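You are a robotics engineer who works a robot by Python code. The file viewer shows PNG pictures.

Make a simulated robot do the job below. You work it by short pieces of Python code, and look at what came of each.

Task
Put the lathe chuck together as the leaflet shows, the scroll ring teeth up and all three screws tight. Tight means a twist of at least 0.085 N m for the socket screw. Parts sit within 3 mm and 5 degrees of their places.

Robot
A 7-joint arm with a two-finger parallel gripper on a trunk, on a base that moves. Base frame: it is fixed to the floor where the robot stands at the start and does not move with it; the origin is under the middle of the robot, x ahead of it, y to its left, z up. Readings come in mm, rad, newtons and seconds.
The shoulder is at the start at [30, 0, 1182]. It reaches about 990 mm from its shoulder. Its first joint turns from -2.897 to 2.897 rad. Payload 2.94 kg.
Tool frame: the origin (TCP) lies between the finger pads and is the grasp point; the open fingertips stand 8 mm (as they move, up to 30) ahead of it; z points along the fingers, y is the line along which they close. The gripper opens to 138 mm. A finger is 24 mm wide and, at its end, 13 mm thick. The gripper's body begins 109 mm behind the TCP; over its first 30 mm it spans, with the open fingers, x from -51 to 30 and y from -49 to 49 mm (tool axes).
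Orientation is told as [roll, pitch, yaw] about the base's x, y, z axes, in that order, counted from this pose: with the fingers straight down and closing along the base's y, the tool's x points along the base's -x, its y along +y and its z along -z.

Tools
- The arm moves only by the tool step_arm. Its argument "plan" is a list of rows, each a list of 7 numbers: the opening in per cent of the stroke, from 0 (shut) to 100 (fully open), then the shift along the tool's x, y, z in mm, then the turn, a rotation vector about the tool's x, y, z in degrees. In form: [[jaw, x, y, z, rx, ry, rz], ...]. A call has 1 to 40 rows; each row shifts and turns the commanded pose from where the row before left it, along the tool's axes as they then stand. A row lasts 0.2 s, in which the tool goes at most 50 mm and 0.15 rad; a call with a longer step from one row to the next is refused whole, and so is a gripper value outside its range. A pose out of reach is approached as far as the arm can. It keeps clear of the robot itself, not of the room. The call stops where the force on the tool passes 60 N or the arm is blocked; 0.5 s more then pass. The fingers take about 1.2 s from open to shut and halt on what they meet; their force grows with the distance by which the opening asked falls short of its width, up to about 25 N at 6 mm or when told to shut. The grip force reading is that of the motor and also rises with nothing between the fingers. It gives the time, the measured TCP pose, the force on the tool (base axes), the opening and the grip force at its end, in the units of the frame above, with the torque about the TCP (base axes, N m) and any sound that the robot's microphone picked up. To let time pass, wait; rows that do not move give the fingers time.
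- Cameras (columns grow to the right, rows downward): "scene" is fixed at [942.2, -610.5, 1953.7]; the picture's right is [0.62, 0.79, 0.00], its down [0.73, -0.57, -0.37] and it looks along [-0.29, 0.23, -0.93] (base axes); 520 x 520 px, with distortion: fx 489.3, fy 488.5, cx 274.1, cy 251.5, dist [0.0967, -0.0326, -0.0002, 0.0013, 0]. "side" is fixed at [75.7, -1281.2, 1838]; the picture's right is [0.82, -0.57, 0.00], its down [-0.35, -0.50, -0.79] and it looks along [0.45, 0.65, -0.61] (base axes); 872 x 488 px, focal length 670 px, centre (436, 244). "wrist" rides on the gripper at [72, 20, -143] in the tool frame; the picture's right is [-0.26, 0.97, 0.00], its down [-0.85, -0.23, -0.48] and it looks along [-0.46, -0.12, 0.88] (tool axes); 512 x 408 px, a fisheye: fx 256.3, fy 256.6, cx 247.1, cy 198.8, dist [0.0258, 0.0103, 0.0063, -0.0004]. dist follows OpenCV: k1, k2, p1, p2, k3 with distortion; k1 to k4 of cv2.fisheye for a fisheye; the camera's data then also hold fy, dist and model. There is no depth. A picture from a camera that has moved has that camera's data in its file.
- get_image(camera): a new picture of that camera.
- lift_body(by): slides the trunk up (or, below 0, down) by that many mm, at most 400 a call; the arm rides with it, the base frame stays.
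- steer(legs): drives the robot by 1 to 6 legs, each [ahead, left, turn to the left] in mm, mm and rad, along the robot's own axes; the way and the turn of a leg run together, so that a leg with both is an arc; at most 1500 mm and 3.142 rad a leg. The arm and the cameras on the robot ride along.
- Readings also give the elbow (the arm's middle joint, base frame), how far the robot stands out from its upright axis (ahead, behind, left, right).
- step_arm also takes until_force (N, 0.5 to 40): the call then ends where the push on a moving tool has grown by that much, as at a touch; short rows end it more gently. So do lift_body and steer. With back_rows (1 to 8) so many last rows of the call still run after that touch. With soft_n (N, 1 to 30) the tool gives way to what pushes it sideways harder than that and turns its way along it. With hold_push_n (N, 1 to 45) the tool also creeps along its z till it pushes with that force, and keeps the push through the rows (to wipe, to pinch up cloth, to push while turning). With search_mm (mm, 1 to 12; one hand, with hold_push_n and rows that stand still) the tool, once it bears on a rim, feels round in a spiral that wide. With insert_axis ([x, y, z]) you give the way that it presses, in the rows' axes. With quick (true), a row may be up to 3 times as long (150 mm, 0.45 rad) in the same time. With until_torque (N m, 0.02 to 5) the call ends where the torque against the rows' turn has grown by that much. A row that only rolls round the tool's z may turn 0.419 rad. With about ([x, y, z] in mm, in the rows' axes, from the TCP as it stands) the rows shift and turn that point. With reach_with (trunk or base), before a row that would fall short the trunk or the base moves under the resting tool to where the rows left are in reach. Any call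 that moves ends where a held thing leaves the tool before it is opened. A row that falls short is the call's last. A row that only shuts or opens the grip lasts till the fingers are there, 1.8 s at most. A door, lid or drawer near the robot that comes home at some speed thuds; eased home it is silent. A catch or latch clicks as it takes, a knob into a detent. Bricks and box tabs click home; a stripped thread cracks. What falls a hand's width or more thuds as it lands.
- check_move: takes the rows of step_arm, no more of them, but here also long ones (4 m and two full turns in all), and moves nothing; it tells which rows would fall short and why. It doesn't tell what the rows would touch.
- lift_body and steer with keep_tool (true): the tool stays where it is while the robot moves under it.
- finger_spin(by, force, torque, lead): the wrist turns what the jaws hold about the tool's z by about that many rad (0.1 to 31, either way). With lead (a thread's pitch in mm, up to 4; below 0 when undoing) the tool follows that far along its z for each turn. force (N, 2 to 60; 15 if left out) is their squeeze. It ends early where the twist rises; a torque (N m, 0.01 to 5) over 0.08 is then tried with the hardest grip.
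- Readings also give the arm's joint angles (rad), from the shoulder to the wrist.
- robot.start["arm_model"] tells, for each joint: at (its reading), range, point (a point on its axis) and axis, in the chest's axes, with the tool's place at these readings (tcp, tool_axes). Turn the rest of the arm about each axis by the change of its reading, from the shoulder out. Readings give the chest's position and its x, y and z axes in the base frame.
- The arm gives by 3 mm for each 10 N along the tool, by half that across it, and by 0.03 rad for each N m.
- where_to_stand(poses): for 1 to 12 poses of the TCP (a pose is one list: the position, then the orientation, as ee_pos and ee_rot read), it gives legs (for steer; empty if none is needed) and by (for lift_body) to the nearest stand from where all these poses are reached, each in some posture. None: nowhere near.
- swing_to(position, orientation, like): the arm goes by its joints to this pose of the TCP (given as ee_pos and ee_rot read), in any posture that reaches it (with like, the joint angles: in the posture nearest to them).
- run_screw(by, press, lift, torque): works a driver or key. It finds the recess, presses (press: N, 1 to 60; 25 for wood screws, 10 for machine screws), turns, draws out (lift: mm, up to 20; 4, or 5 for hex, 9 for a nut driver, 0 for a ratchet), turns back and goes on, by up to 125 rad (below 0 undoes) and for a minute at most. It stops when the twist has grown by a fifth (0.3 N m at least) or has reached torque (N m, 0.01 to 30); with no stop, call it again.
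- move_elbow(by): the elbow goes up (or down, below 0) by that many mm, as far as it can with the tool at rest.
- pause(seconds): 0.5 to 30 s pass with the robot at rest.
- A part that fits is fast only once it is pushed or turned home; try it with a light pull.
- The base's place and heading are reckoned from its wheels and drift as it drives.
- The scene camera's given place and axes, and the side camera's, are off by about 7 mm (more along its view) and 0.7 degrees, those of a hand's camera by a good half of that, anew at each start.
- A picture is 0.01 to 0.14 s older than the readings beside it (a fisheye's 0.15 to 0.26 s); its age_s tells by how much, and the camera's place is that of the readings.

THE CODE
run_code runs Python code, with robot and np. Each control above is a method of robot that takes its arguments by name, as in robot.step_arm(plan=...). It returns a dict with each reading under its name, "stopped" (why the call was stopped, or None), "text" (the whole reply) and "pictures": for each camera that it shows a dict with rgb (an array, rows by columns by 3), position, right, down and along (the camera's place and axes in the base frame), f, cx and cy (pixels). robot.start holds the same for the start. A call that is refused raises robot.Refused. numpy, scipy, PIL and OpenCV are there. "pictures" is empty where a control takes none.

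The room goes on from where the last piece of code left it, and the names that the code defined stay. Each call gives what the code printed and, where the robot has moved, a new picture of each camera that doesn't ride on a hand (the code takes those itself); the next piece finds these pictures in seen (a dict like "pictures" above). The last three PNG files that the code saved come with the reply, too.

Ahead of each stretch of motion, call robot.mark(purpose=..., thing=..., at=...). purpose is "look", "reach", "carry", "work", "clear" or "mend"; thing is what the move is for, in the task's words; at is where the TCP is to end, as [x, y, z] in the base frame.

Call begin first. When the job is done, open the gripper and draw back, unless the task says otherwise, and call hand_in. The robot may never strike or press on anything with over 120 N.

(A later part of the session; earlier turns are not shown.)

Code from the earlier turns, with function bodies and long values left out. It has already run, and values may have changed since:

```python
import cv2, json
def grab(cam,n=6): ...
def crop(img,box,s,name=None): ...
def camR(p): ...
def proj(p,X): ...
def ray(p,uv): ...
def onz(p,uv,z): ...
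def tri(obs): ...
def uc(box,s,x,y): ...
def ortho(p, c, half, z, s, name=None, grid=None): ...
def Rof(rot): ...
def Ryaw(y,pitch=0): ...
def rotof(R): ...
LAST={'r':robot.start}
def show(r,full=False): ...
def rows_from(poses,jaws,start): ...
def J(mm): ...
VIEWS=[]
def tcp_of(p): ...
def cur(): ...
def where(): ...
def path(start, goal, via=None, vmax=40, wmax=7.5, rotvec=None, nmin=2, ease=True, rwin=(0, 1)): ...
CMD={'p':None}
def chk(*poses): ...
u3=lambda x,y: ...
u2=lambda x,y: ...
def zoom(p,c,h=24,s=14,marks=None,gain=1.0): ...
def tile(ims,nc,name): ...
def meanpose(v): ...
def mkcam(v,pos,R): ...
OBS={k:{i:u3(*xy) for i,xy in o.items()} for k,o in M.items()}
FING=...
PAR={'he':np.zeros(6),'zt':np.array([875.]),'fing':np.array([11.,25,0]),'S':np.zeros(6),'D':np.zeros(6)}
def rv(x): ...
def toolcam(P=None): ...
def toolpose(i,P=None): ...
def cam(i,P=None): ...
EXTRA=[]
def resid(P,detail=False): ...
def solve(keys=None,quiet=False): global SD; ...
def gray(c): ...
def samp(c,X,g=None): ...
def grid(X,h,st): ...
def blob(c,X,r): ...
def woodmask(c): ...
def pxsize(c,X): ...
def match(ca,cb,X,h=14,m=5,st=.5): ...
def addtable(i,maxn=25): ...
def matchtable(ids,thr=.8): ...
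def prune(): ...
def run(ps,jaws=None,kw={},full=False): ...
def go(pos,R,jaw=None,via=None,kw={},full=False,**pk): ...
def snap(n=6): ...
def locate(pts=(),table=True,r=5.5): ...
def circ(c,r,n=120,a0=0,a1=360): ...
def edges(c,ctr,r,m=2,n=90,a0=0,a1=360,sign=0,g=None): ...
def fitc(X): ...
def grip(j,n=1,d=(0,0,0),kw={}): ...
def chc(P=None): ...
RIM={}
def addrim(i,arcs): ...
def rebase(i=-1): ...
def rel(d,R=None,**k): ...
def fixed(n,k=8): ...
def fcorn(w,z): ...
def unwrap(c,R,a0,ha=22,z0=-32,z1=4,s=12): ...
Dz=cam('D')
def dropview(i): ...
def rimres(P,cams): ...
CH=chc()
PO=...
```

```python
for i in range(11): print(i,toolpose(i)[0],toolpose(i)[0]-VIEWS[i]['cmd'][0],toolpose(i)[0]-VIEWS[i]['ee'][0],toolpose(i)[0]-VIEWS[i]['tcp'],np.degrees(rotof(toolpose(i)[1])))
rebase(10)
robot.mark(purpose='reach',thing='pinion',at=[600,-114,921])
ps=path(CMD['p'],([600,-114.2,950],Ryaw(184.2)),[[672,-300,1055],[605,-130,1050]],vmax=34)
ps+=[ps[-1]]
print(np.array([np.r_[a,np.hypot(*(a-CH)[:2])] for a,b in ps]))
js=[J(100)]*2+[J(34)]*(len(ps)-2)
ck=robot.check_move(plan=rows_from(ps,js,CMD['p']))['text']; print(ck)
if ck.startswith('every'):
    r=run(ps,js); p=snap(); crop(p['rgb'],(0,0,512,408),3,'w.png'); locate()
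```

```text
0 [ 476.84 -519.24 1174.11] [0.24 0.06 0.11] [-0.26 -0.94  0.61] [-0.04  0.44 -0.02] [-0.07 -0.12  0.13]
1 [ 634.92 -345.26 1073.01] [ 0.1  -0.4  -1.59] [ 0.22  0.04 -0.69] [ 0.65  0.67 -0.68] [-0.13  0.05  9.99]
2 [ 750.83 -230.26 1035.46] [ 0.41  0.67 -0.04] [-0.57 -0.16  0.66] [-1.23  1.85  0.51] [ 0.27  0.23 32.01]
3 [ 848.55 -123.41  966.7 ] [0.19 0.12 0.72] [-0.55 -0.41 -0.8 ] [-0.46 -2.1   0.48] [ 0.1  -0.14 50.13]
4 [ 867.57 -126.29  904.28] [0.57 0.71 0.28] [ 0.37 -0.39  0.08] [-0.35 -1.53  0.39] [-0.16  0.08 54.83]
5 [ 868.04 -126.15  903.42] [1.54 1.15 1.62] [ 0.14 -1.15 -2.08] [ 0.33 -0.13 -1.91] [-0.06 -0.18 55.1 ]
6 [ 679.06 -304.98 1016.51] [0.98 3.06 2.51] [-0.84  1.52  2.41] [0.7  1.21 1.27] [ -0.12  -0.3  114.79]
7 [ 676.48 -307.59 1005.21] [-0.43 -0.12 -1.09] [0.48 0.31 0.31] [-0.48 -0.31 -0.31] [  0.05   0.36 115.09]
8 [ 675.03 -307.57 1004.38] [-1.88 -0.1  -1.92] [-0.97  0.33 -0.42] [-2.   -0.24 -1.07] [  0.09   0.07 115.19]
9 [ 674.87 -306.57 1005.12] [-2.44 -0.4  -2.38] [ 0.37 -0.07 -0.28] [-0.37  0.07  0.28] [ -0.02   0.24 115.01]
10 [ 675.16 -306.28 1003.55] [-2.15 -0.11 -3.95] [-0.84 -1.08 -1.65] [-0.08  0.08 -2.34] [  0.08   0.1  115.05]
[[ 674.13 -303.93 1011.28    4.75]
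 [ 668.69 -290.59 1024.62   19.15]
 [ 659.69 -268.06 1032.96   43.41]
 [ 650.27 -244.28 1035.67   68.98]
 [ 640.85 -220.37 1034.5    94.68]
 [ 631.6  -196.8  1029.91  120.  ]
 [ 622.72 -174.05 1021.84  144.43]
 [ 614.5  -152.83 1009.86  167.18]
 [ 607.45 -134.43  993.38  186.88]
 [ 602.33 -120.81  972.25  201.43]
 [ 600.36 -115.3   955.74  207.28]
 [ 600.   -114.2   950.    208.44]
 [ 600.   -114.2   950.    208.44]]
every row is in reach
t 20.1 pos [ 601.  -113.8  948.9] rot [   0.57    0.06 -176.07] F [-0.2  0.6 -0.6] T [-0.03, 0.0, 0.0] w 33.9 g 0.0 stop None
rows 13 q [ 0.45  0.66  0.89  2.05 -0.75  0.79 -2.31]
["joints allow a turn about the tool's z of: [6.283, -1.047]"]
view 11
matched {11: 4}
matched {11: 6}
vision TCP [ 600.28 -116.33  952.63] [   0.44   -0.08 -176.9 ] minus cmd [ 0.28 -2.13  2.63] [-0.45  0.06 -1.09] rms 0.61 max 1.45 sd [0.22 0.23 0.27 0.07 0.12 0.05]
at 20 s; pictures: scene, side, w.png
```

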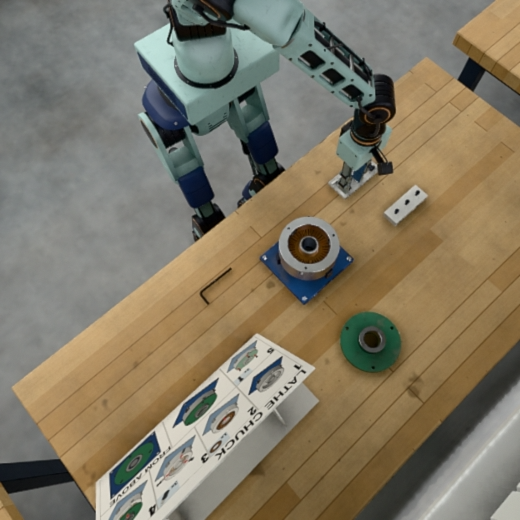

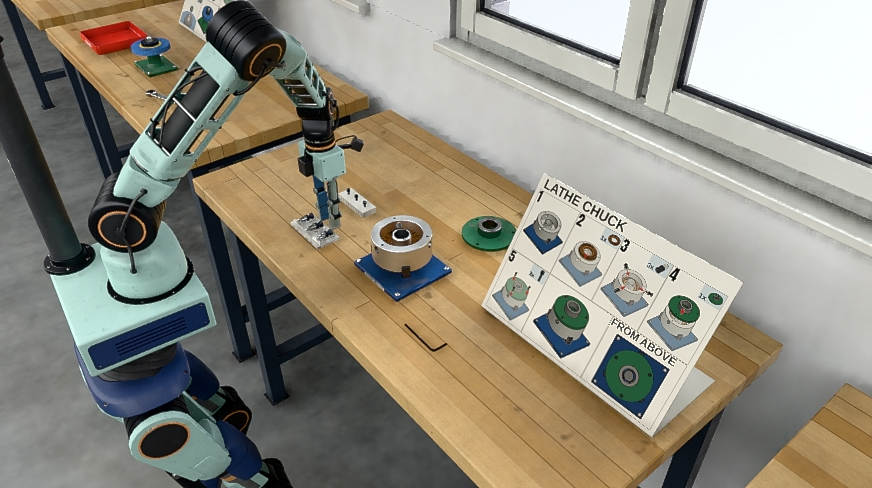

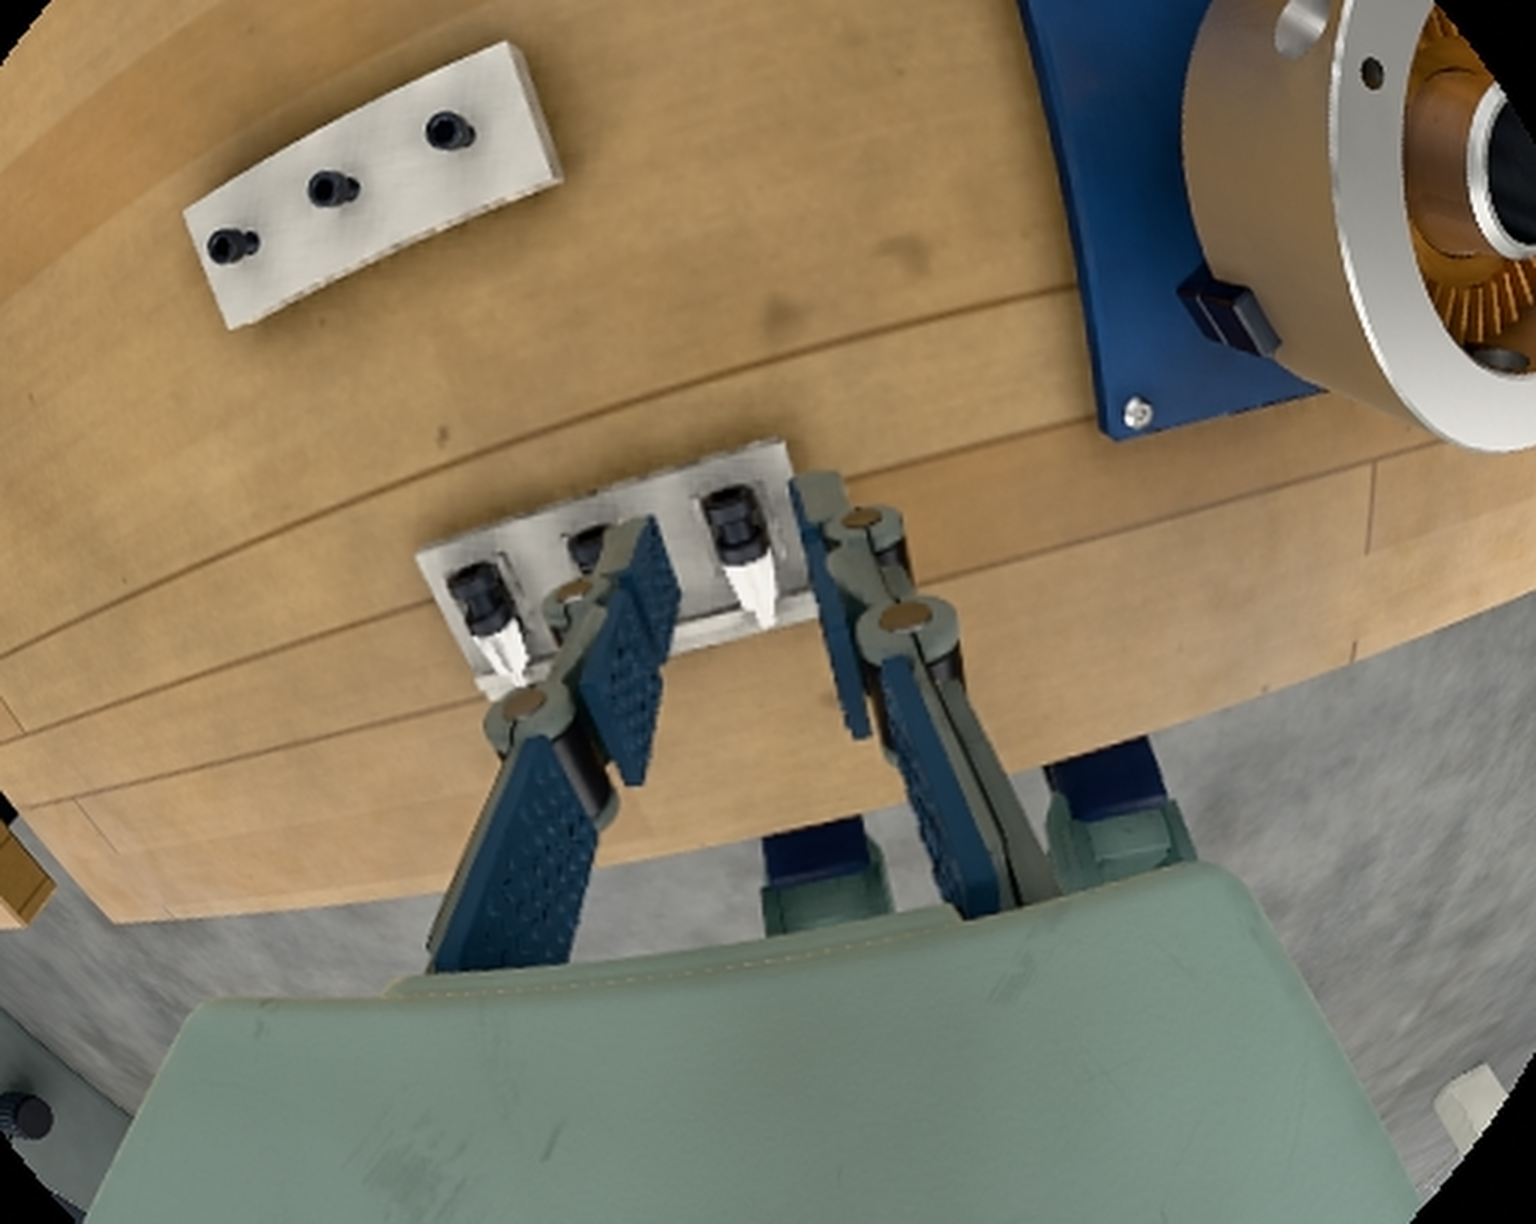

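```python
snap0=snap
def snap(n=6,wait=True):
    if wait:
        r=robot.pause(seconds=0.5); LAST['r']=r; print('mean F',r.get('mean force'),'T',r['wrist_torque'],'w',r['width'])
    return snap0(n)
old=VIEWS.pop(); dropview(11); a=old['rgb']
p=snap(); locate()
tile([zoom(old,(245,185),36,10),zoom(p,(245,185),36,10)],2,'a.png')
```

```text
mean F [0.27, 0.03, 0.14] T [-0.02, 0.0, 0.01] w 33.9
view 11
matched {11: 7}
matched {11: 7}
vision TCP [ 600.42 -114.72  948.93] [   0.35    0.01 -176.06] minus cmd [ 0.42 -0.52 -1.07] [-0.35 -0.03 -0.26] rms 0.81 max 1.71 sd [0.2  0.19 0.27 0.07 0.11 0.04]
at 21 s; pictures: scene, side, a.png
```

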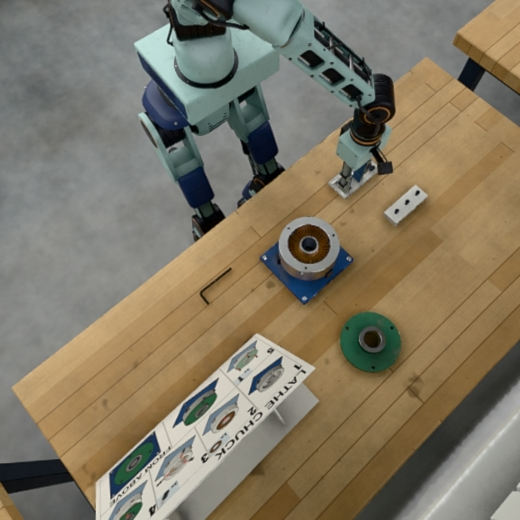

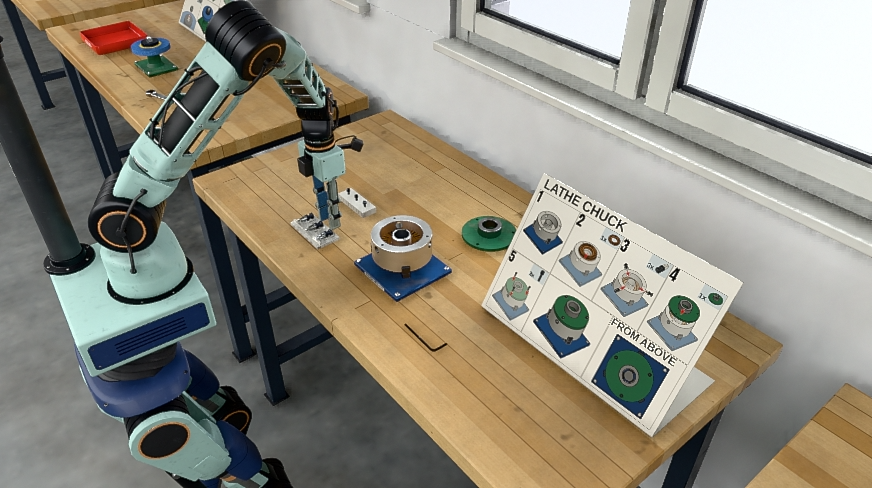

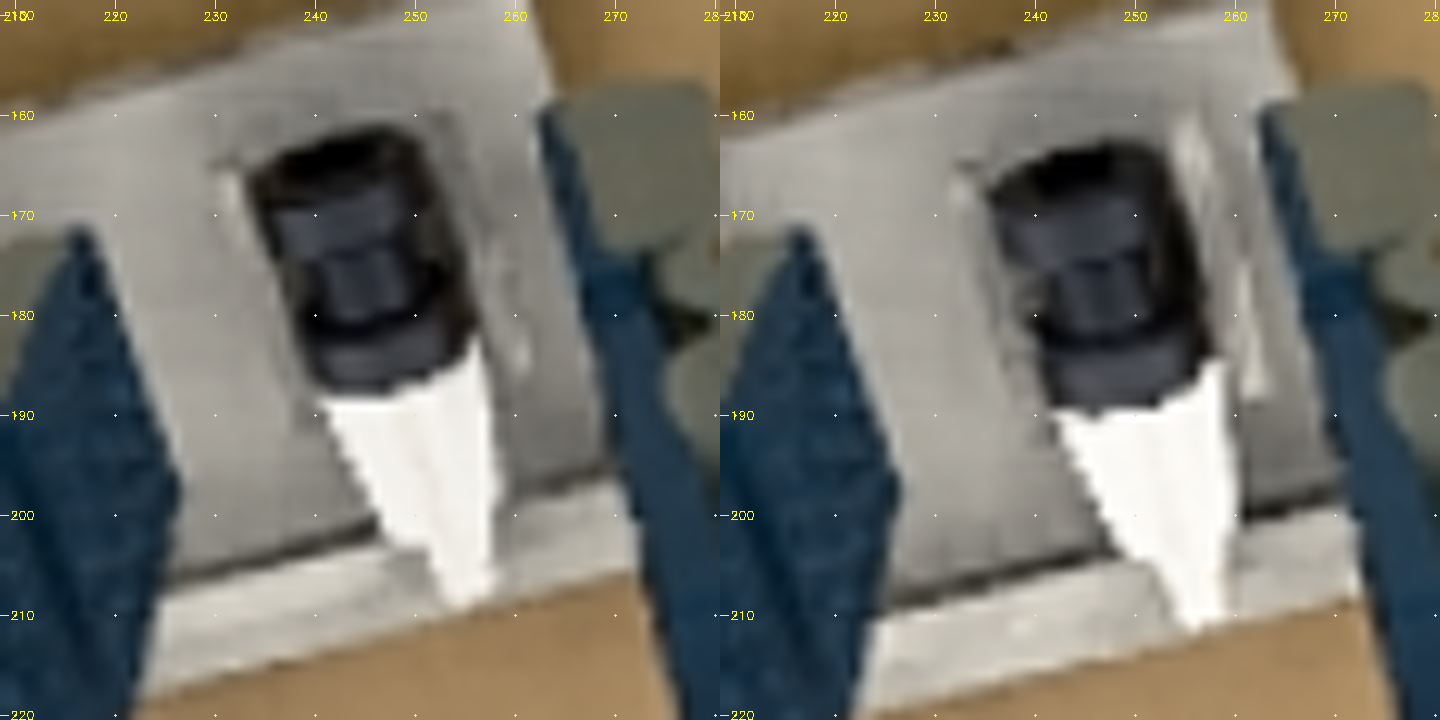

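```python
for i in (1,2,3,4): VIEWS[i]['loose']=1.8
VIEWS[6]['loose']=5
FING[33.9]=[((1,-1,0),(217.6,170.7)),((-1,-1,0),(226.8,197.7)),((1,1,0),(262.3,158.8))]
OBS['h3'][11]=proj(cam(11),blob(cam(11),PAR['h3'],5))
addtable(11,14); matchtable([0,1,2,3,4,6,8,10,11,'S','D']); prune(); solve([('v',11)],True)
addrim(11,[(70,175)]); solve(); CH=chc(); print(CH,toolpose(11)[0])
PO['p1t'][11]=(257,210.5); PO['p1g'][11]=(246.3,176.5)
for k,o in PO.items(): print(k,*tri([(cam(i),np.array(u)) for i,u in o.items()]))
PROF=[(0,7.5),(6,7.5),(6,4.7),(13.5,4.7),(13.5,7.5),(19,7.5),(36,5.3),(36,2.8),(44.5,2.8)]
def pinion(e,d,n=14,prof=None):
    d=np.array(d,float); d/=np.linalg.norm(d); a=np.cross(d,[0,0,1.]); a/=np.linalg.norm(a); b=np.cross(a,d); t=np.linspace(0,2*np.pi,n,endpoint=False)[:,None]
    return np.vstack([e+d*s+r*(np.cos(t)*a+np.sin(t)*b) for s,r in (prof or PROF)])
def dirv(a): return np.array([np.cos(np.radians(a)),np.sin(np.radians(a)),0])
g=tri([(cam(i),np.array(u)) for i,u in PO['p1g'].items()])[0]; e1=g-dirv(184.2)*9.75; print(e1)
tile([zoom(cam(i),proj(cam(i),e1+dirv(184.2)*20),32,11,proj(cam(i),pinion(e1,dirv(184.2))),1.5) for i in (11,2,1,8)],2,'a.png')
tile([unwrap(cam(11),65.1,64.2,s=20)],1,'b.png')
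```

```text
matched {0: 21, 1: 9, 2: 17, 3: 2, 4: 4, 6: 14, 8: 17, 10: 19, 11: 7, 'S': 29, 'D': 15}
rim 11 (array([ 675.74, -305.61,   63.26]), np.float64(0.12), 13) [ 676.09 -308.25  978.59]
{('o', 0): 0.39, ('p', 0): 0.54, ('o', 1): 0.44, ('p', 1): 0.49, ('o', 10): 0.33, ('p', 10): 0.53, ('o', 11): 0.46, ('p', 11): 0.53, ('o', 2): 0.5, ('p', 2): 0.73, ('o', 3): 0.39, ('p', 3): 0.42, ('o', 4): 0.49, ('p', 4): 1.03, ('o', 5): 0.21, ('p', 5): 0.19, ('o', 6): 0.3, ('p', 6): 0.4, ('p', 7): 0.0, ('o', 8): 0.3, ('p', 8): 0.43, ('p', 9): 0.0, ('o', 'D'): 0.57, ('p', 'D'): 0.45, ('o', 'S'): 0.4, ('p', 'S'): 0.44, 'he': 1.05, 'zt': 0.09, 'flat': 0.09, ('f', 137.9): 1.75, ('f', 111.9): 1.47, ('f', 103.1): 1.41, ('f', 88.8): 1.42, ('f', 33.9): 1.21, 'fp': 0.55, ('rim', 1): 0.89, ('rim', 2): 0.53, ('rim', 6): 0.7, ('rim', 8): 0.38, ('rim', 10): 0.88, ('rim', 11): 0.66, 'zr': 1.31, 'touch': 1.84}
he [ 2.13  2.69 -5.34 -0.21  0.45  0.15] +- [0.32 0.28 1.53 0.07 0.07 0.08]
zt [878.13] +- [1.64]
fing [11.73 34.37  1.06] +- [0.12 0.37 0.21]
S [ 2.54 -4.66 -3.29 -0.19 -0.43  0.21] +- [2.49 2.17 2.47 0.11 0.12 0.09]
D [ 9.63 -2.26 -2.61 -0.19  0.05 -0.07] +- [2.48 2.28 2.85 0.07 0.08 0.09]
('v', 0) [ 0.14  0.25  0.14 -0.04 -0.07  0.12] +- [0.53 0.54 0.52 0.08 0.08 0.07]
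('v', 1) [ 0.25  0.31 -0.97 -0.12  0.05  0.08] +- [0.45 0.42 0.44 0.09 0.09 0.07]
('v', 2) [-0.53  0.74  0.74  0.29  0.11 -0.02] +- [0.43 0.41 0.4  0.09 0.09 0.07]
('v', 3) [-0.27 -0.47  0.89  0.01  0.01 -0.08] +- [0.52 0.5  0.42 0.1  0.11 0.07]
('z', 137.9) [8.85] +- [1.46]
('z', 111.9) [20.07] +- [1.51]
h1 [ 621.43 -320.4   978.57] +- [0.42 0.41 1.6 ]
h2 [ 714.48 -349.18  978.58] +- [0.43 0.41 1.6 ]
h3 [ 692.87 -254.33  978.56] +- [0.38 0.39 1.6 ]
c1 [ 857.26 -342.81  889.7 ] +- [0.56 0.5  1.65]
c2 [ 953.7  -354.91  889.7 ] +- [0.72 0.59 1.65]
c3 [ 915.98 -265.45  889.71] +- [0.61 0.54 1.65]
s1 [717.93 -69.53 906.55] +- [0.46 0.57 1.66]
s2 [715.17 -33.79 906.55] +- [0.49 0.64 1.67]
s3 [712.6    1.85 906.54] +- [0.52 0.71 1.67]
('v', 4) [ 0.15  0.1   0.75 -0.37 -0.21 -0.3 ] +- [0.52 0.52 0.46 0.12 0.13 0.08]
('z', 103.1) [22.29] +- [1.57]
('v', 5) [ 0.74  0.37  0.42  0.02 -0.12  0.04] +- [0.55 0.53 0.55 0.15 0.28 0.1 ]
('v', 6) [ 0.09  1.33  2.21  0.23 -0.13 -0.08] +- [0.42 0.45 0.43 0.1  0.09 0.07]
Rout [64.96] +- [0.12]
('v', 7) [ 0.  0. -0.  0. -0.  0.] +- [0.96 0.96 0.96 0.19 0.19 0.19]
('v', 8) [-1.33  0.01 -0.4   0.1   0.08  0.09] +- [0.41 0.44 0.42 0.09 0.09 0.07]
('v', 9) [ 0. -0. -0. -0. -0.  0.] +- [0.96 0.96 0.96 0.19 0.19 0.19]
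('v', 10) [-0.31 -0.53 -1.65  0.16  0.04  0.05] +- [0.4  0.44 0.41 0.09 0.09 0.07]
zr [-1.16] +- [0.18]
('z', 88.8) [25.24] +- [1.55]
('v', 11) [ 0.14 -0.45 -0.35 -0.07  0.02 -0.07] +- [0.46 0.45 0.41 0.09 0.09 0.07]
('z', 33.9) [31.54] +- [1.63]
[ 676.26 -307.97  978.57] [ 601.15 -114.46  949.34]
p1t [ 558.09 -117.98  894.45] [array([-0.4,  0.2]), array([ 0.2, -0.2]), array([0.2, 0.2]), array([-0. , -0.2])]
p1g [ 592.77 -114.88  893.45] [array([-0.1,  0.1]), array([-0.1, -0.1]), array([0.2, 0.2]), array([-0.1, -0.3])]
p2t [555.03 -76.33 895.27] [array([-0.3, -0. ]), array([ 0.2, -0.1])]
p2g [589.8  -72.13 892.52] [array([-0.2,  0.6]), array([-0.3, -0.3]), array([0.2, 0.4])]
p3t [551.15 -33.19 893.77] [array([-0.2, -0. ]), array([ 0.2, -0. ])]
p3g [586.54 -31.31 893.9 ] [array([0.1, 0.4]), array([-0.4, -0.2]), array([ 0.4, -0.1])]
[ 602.49 -114.16  893.45]
at 21 s; pictures: a.png, b.png
```

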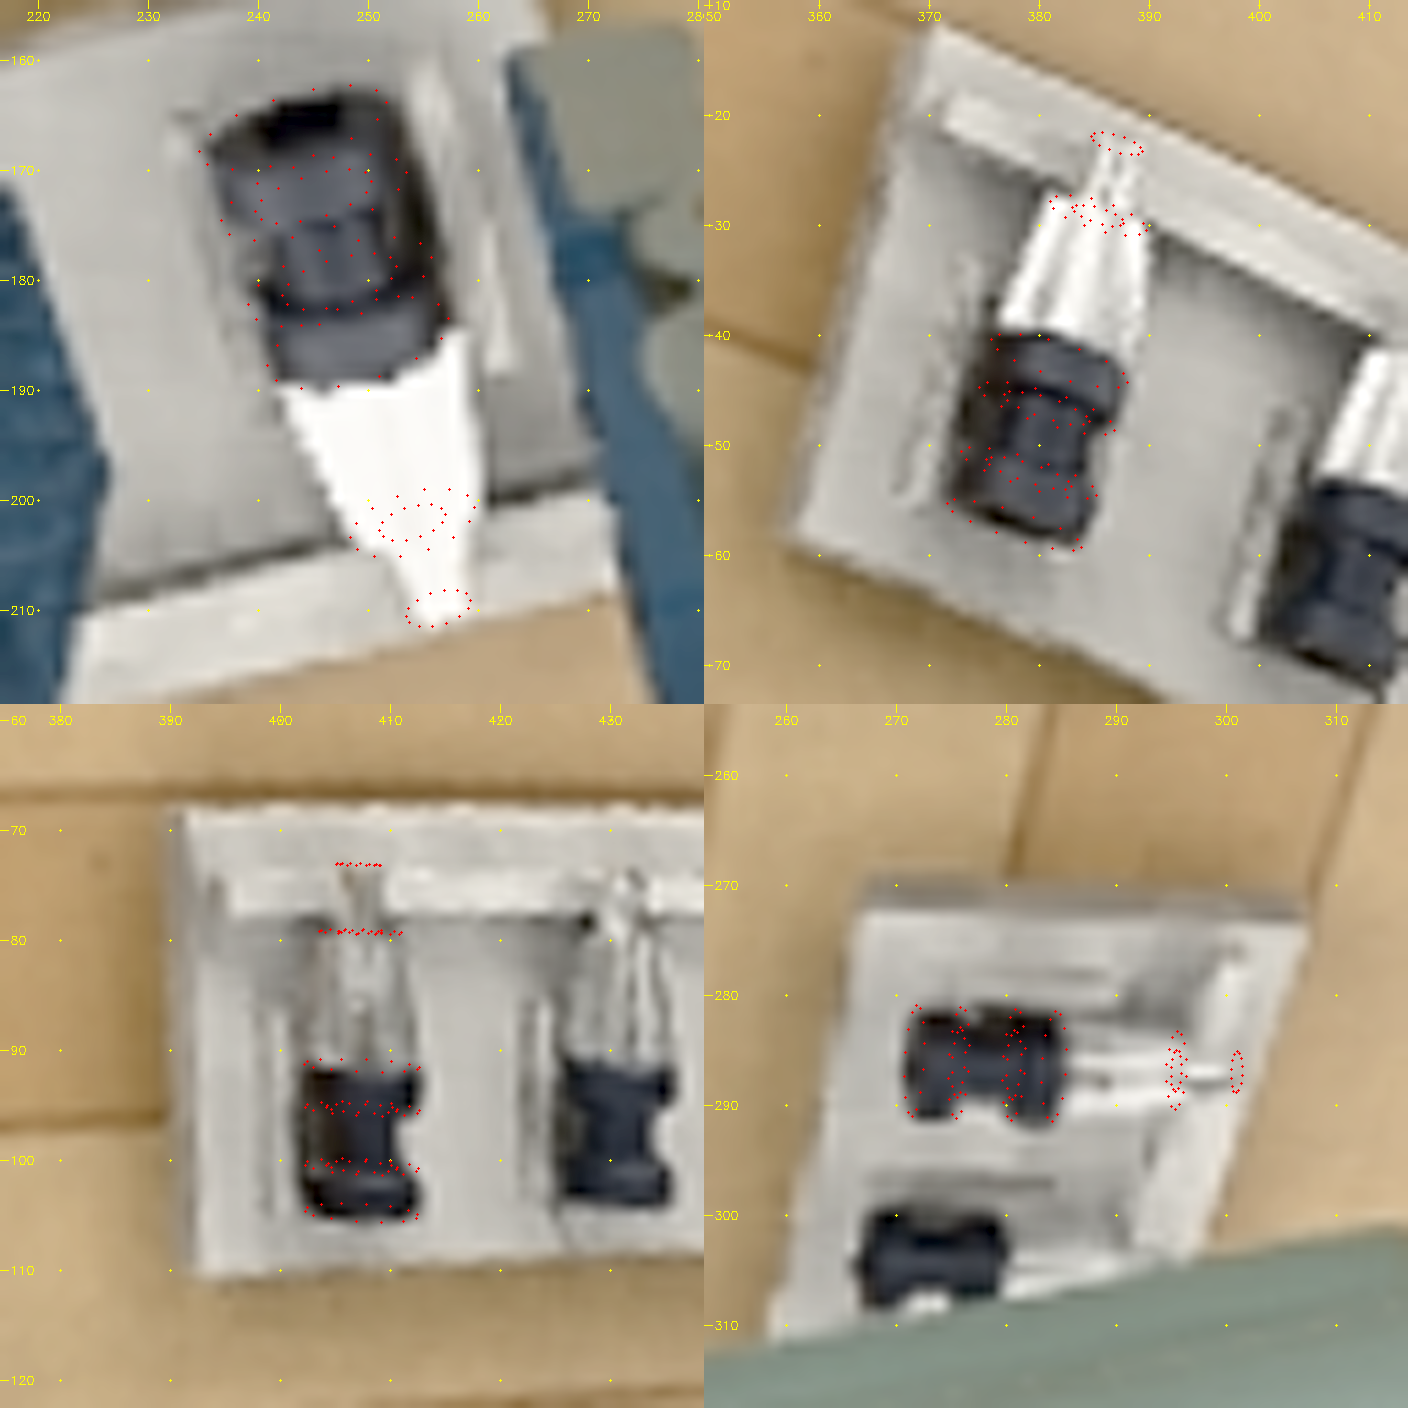

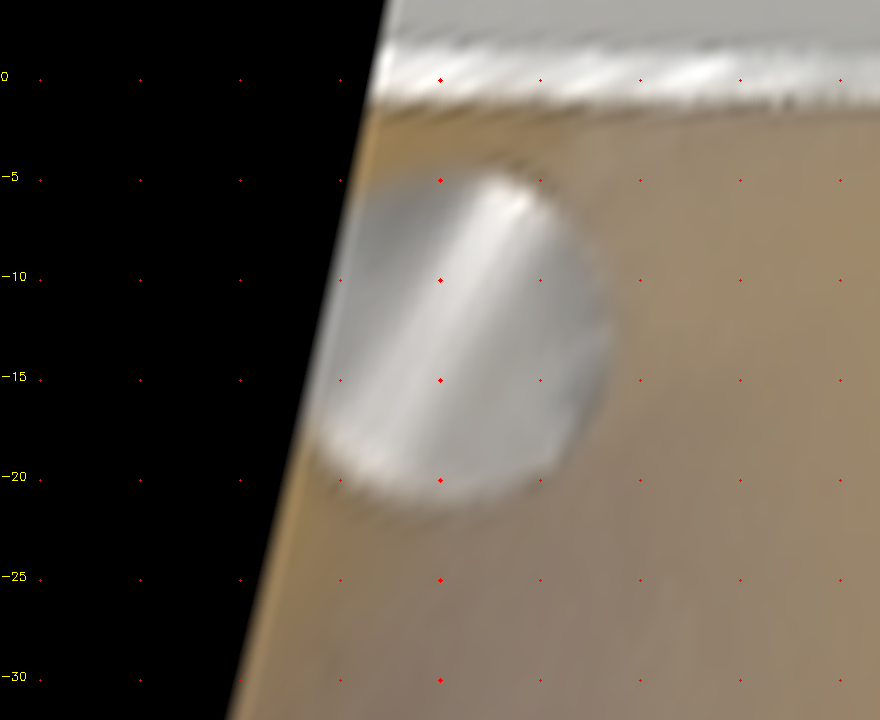

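```python
rebase(11)
tgt=e1+dirv(4.2)*6.6+[0,-.2,0]; tgt[2]=921.3
robot.mark(purpose='reach',thing='pinion',at=list(map(float,tgt)))
r=go(tgt,Ryaw(184.4),jaw=J(22),via=[tgt+[0,0,16]],vmax=12)
p=snap(); locate(); print(tgt)
tile([zoom(cam(-1),(245,195),40,14,proj(cam(-1),pinion(e1,dirv(184.2))),1.5)],1,'a.png')
```

```text
t 21.8 pos [ 609.2 -114.1  922. ] rot [  -0.23    0.11 -175.61] F [ 0.1  0.2 -0.9] T [0.0, 0.0, 0.02] w 21.6 g 0.0 stop None
rows 4 q [ 0.42  0.73  0.83  2.04 -0.81  0.74 -2.29]
["joints allow a turn about the tool's z of: [6.283, -1.047]"]
mean F [0.21, -0.27, 0.23] T [0.02, 0.03, 0.0] w 21.6
view 12
matched {12: 12}
matched {12: 11}
vision TCP [ 607.54 -114.23  921.21] [  -0.2     0.05 -175.43] minus cmd [-1.53 -0.35 -0.09] [ 0.21 -0.03  0.17] rms 0.58 max 1.74 sd [0.12 0.13 0.17 0.06 0.1  0.03]
[ 609.07 -113.88  921.3 ]
at 22 s; pictures: scene, side, a.png
```

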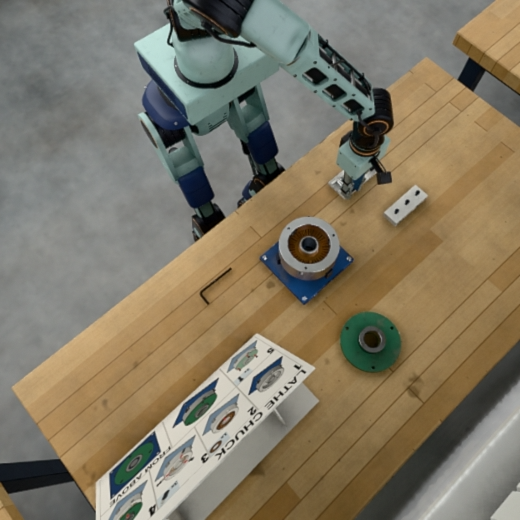

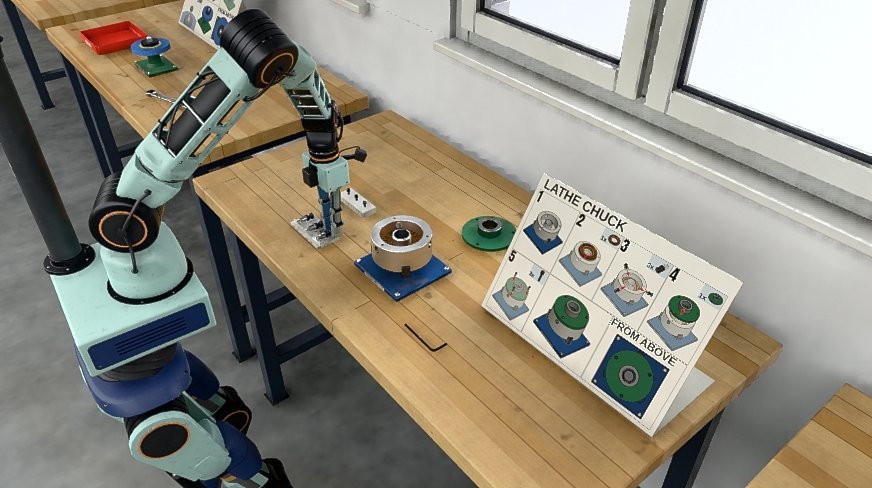

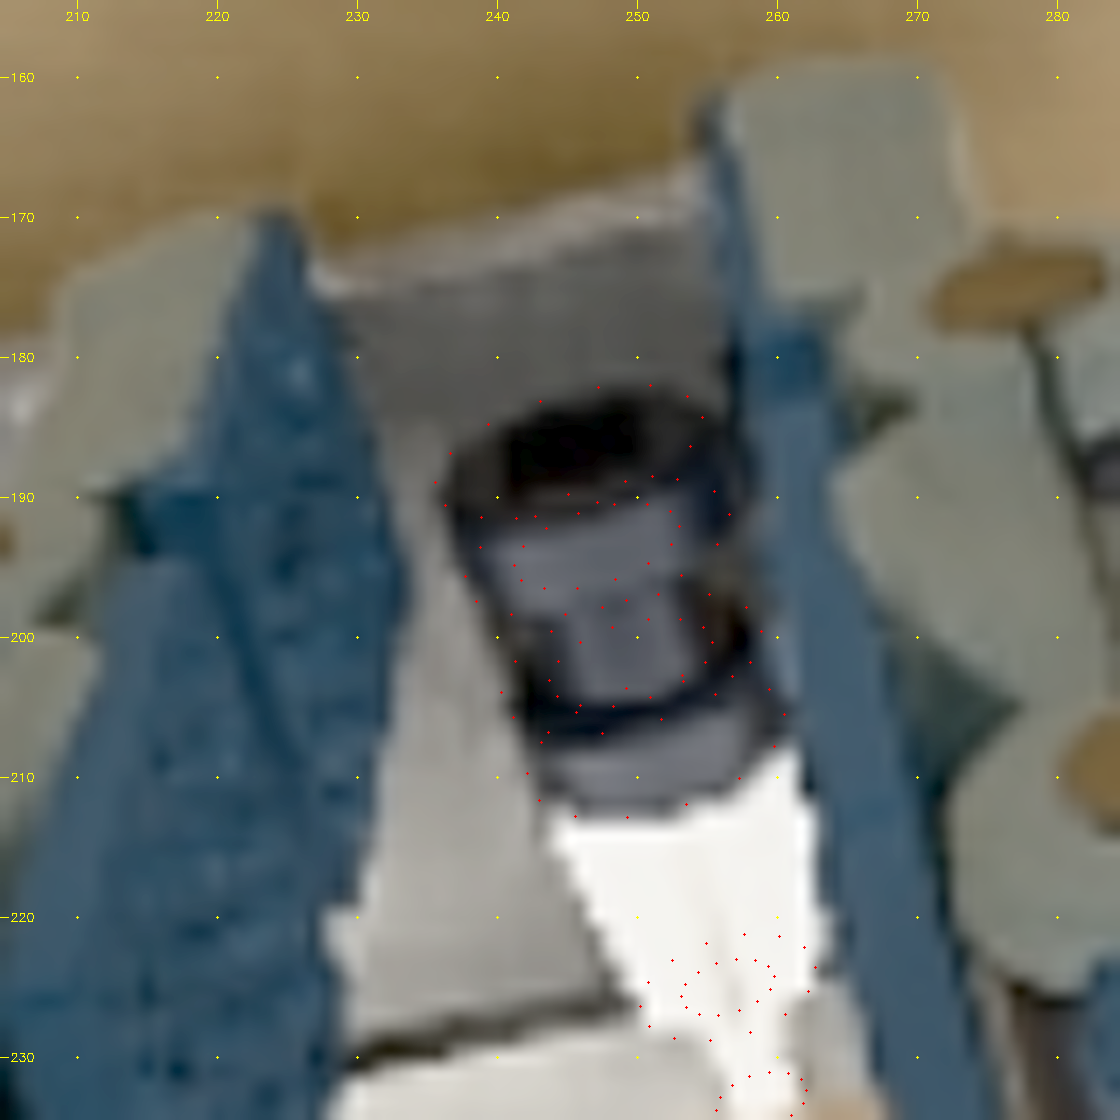

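```python
FING[21.6]=[((1,-1,0),(225.0,169.2)),((-1,-1,0),(233.8,196.0)),((1,1,0),(253.7,161.5))]
p0,R=CMD['p']; q=p0+[1.2,.3,0]
r=run([(q,R),(q,R)],[J(22),0])
p=snap(); locate()
tile([zoom(cam(-1),(245,200),44,14,proj(cam(-1),pinion(e1,dirv(184.2))),1.5)],1,'a.png')
```

```text
t 22.9 pos [ 608.9 -113.8  922.1] rot [  -0.23    0.23 -175.61] F [-0.2  0.   0.7] T [0.0, 0.0, -0.01] w 16.0 g 24.8 stop None
rows 2 q [ 0.41  0.73  0.83  2.03 -0.81  0.74 -2.29]
["joints allow a turn about the tool's z of: [6.283, -0.873]"]
mean F [-0.13, 0.1, -0.1] T [0.03, -0.02, 0.01] w 16.0
view 13
matched {13: 11}
matched {13: 10}
vision TCP [ 608.64 -113.55  921.27] [  -0.21    0.04 -175.42] minus cmd [-1.64  0.03 -0.03] [ 0.21 -0.02  0.18] rms 0.67 max 2.24 sd [0.13 0.14 0.17 0.06 0.1  0.03]
at 23 s; pictures: scene, side, a.png
```

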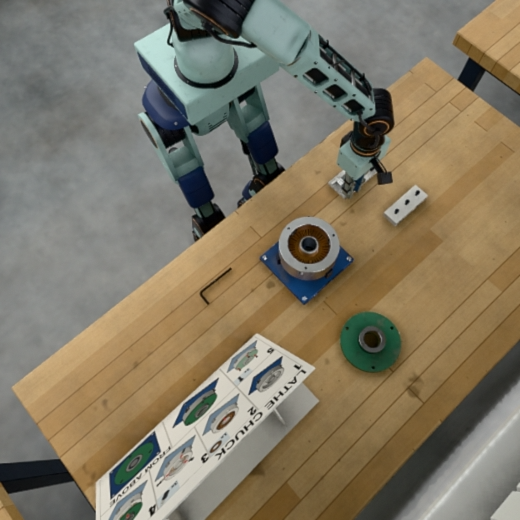

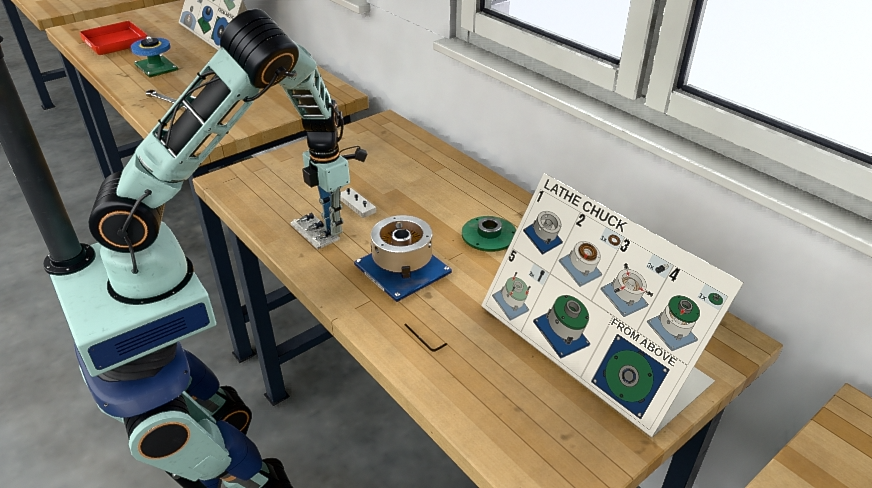

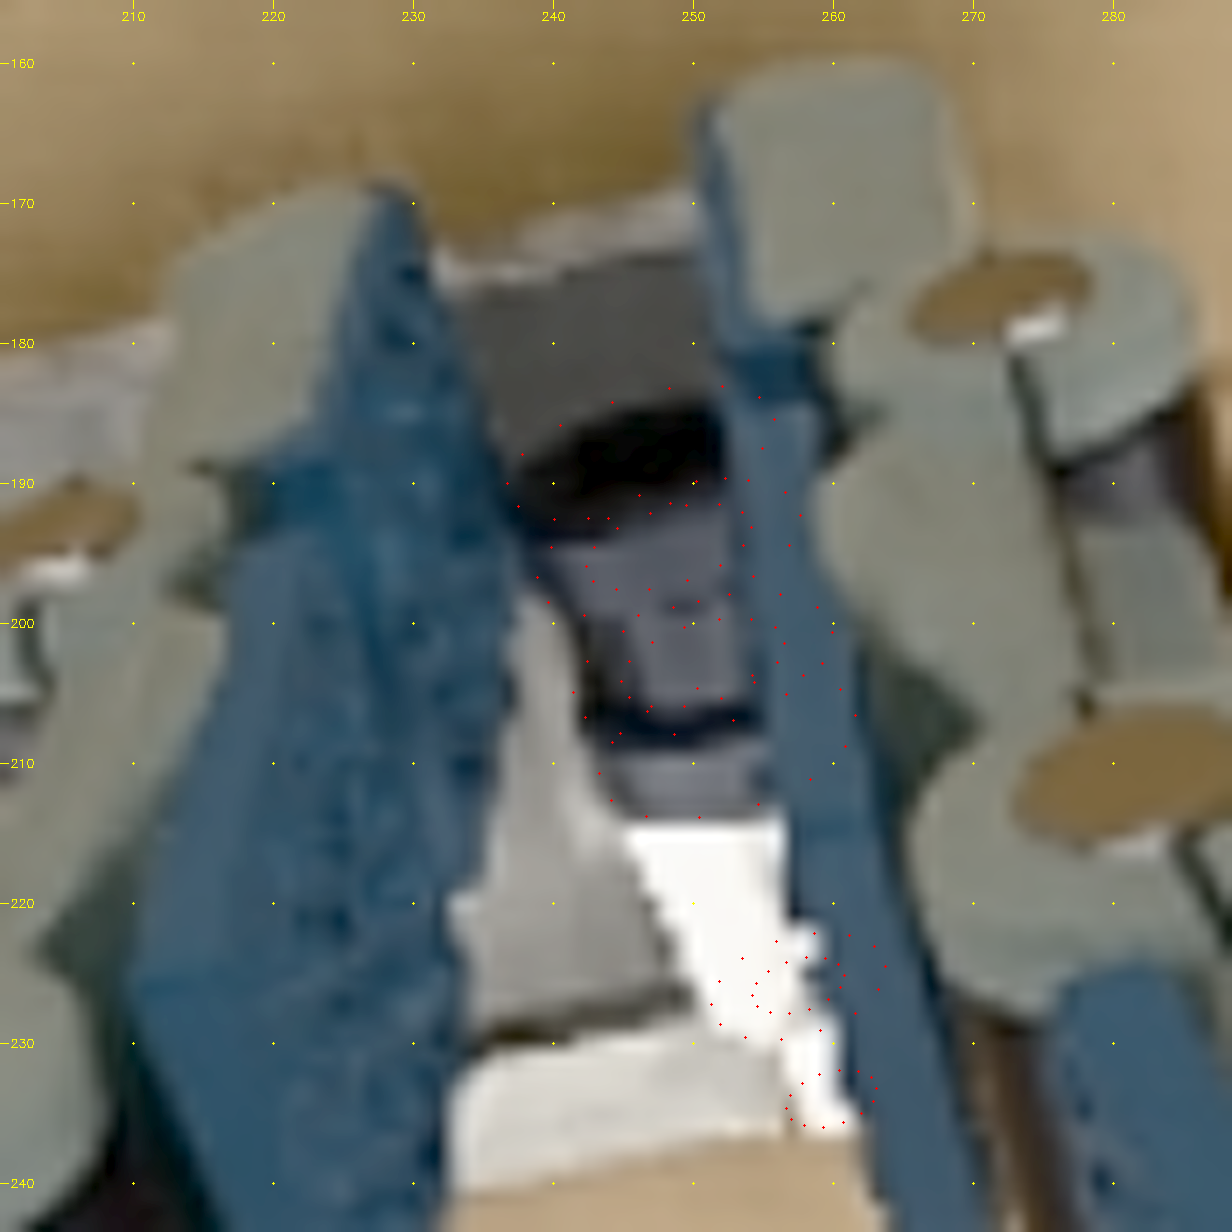

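```python
t13,R13=toolpose(13); eT=R13.T@(e1+[0,0,.2]-t13); print(eT)
ZB=CH[2]-12.7
robot.mark(purpose='carry',thing='pinion',at=list(map(float,np.r_[(CH+dirv(184.2)*76.5)[:2],ZB+eT[2]])))
rebase(13)
r=rel([0,0,14],vmax=8)
p=snap(); locate()
tile([zoom(cam(i),(245,205),36,10,proj(toolcam(),pinion(eT,[-1,0,0])),1.5) for i in (13,14)],2,'a.png')
```

```text
[-6.2   0.22 27.62]
t 24.2 pos [ 609.2 -115.2  937.6] rot [  -0.23    0.23 -175.5 ] F [-0.5  0.  -0.3] T [-0.03, 0.01, 0.02] w 16.0 g 24.3 stop None
rows 2 q [ 0.44  0.7   0.86  2.04 -0.78  0.77 -2.31]
["joints allow a turn about the tool's z of: [6.283, -0.873]"]
mean F [-0.27, -0.24, -0.44] T [0.01, -0.02, 0.02] w 16.0
view 14
matched {14: 10}
matched {14: 9}
vision TCP [ 607.92 -114.67  935.91] [  -0.2     0.05 -175.42] minus cmd [-0.72 -1.12  0.64] [-0.01 -0.01 -0.  ] rms 0.49 max 1.34 sd [0.15 0.16 0.19 0.06 0.11 0.03]
at 25 s; pictures: scene, side, a.png
```

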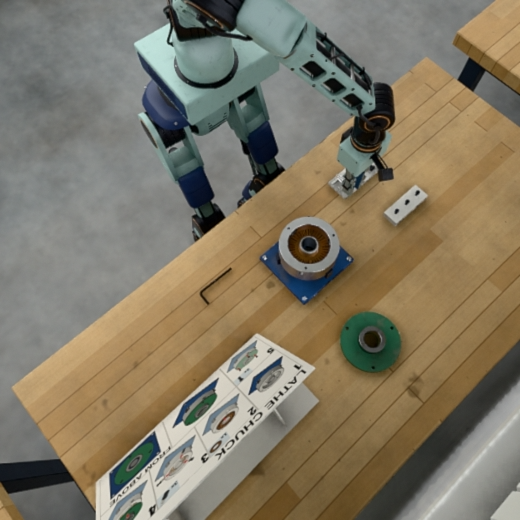

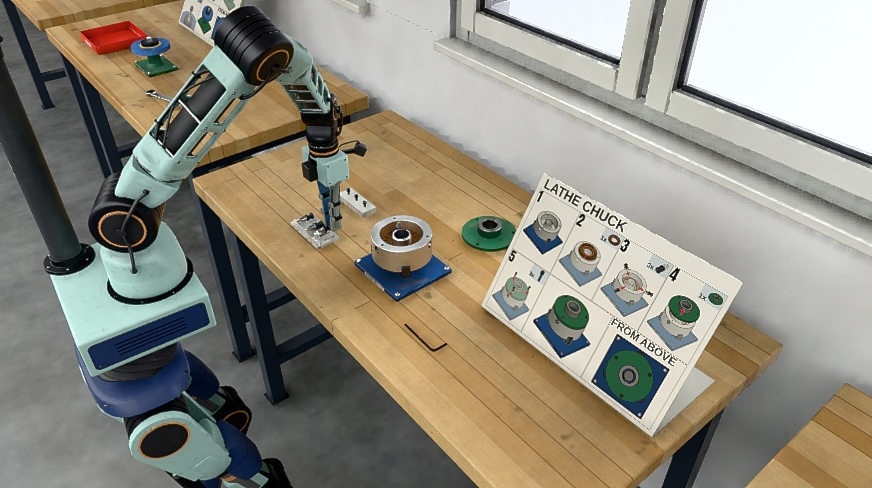

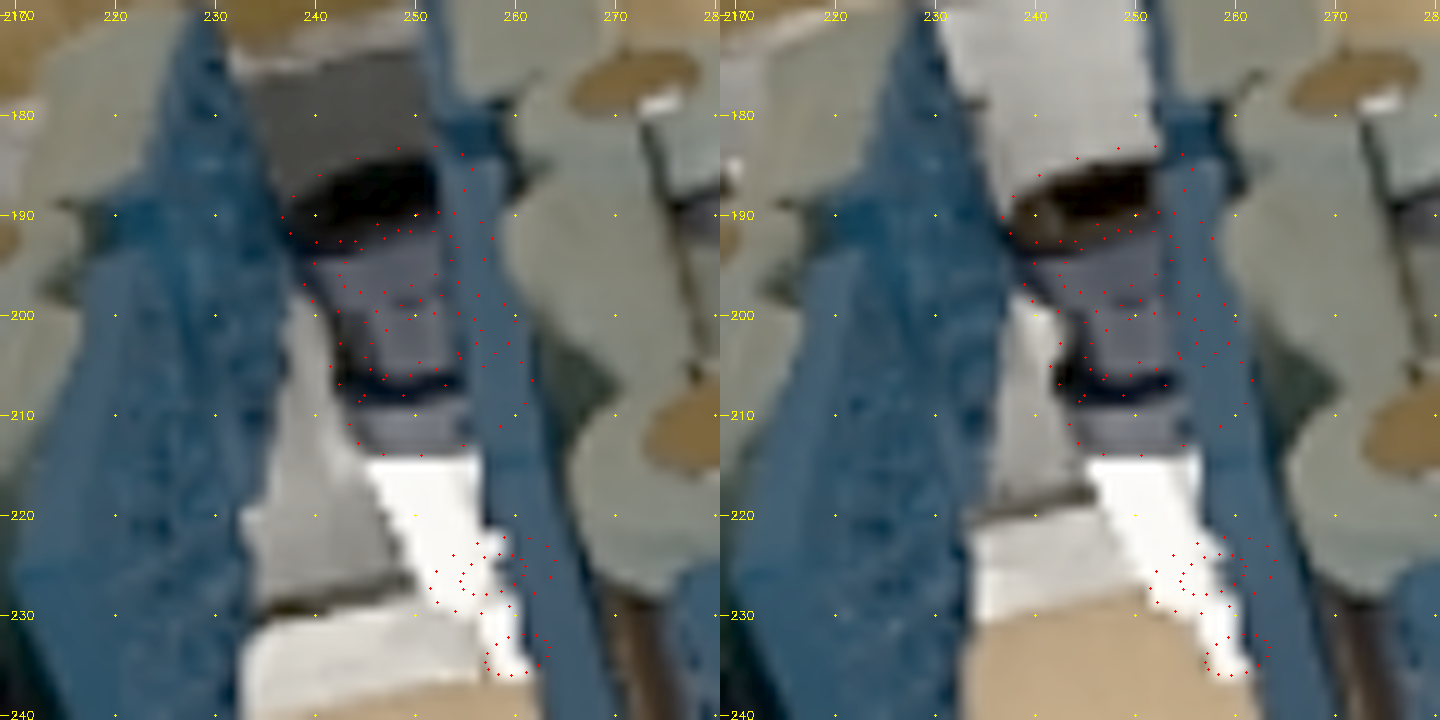

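```python
def atbore(a,R_,dz=0,lat=0):
    q=CH+dirv(a)*R_+dirv(a+90)*lat; q[2]=ZB+27.6+dz; return q
def clear(ps,pts):
    return np.array([min(np.hypot(*(p+R@np.array(x)-CH)[:2])-65 for x in pts) for p,R in ps])
goal=atbore(184.2,119.5)
ps=path(CMD['p'],(goal,Ryaw(4.2)),[[600,-125,995],[500,-300,995],atbore(184.2,150)],rotvec=-1,wmax=8.4,rwin=(0,.97))
print(len(ps),clear(ps,[[-51,0,27],[-12,20,27],[-12,-20,27]]),[round(np.degrees(rotof(R))[2]) for _,R in ps])
ck=robot.check_move(plan=rows_from(ps,[0]*len(ps),CMD['p']))['text']; print(ck)
if ck.startswith('every'):
    r=run(ps); p=snap(); crop(p['rgb'],(0,0,512,408),3,'w.png'); locate()
```

```text
25 [125.63 125.57 124.55 123.2  121.85 120.6  119.42 118.26 111.12 102.52  94.04  85.88  78.27  71.45  65.68  61.2   58.21  56.77  53.48  43.31  33.99  24.47
  13.45   6.     3.5 ] [-178, 176, 168, 160, 152, 143, 135, 127, 119, 111, 103, 95, 87, 79, 71, 63, 54, 46, 38, 30, 22, 14, 6, 4, 4]
every row is in reach
t 30.1 pos [ 557.  -318.1  995.3] rot [-0.23  0.    4.47] F [ 0.3  0.  -0.9] T [0.03, 0.01, 0.02] w 16.0 g 24.8 stop None
rows 25 q [ 0.48  0.28  0.26  2.19 -0.12  0.68 -0.21]
["joints allow a turn about the tool's z of: [4.363, -3.665]"]
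mean F [0.3, 0.06, -0.18] T [-0.02, -0.01, 0.0] w 16.0
view 15
matched {15: 10}
matched {15: 11}
vision TCP [ 556.9  -318.02  994.37] [-0.31 -0.15  4.51] minus cmd [-0.18 -1.3   0.9 ] [-0.3  -0.17  0.31] rms 0.35 max 0.69 sd [0.28 0.35 0.29 0.08 0.08 0.05]
at 31 s; pictures: scene, side, w.png
```

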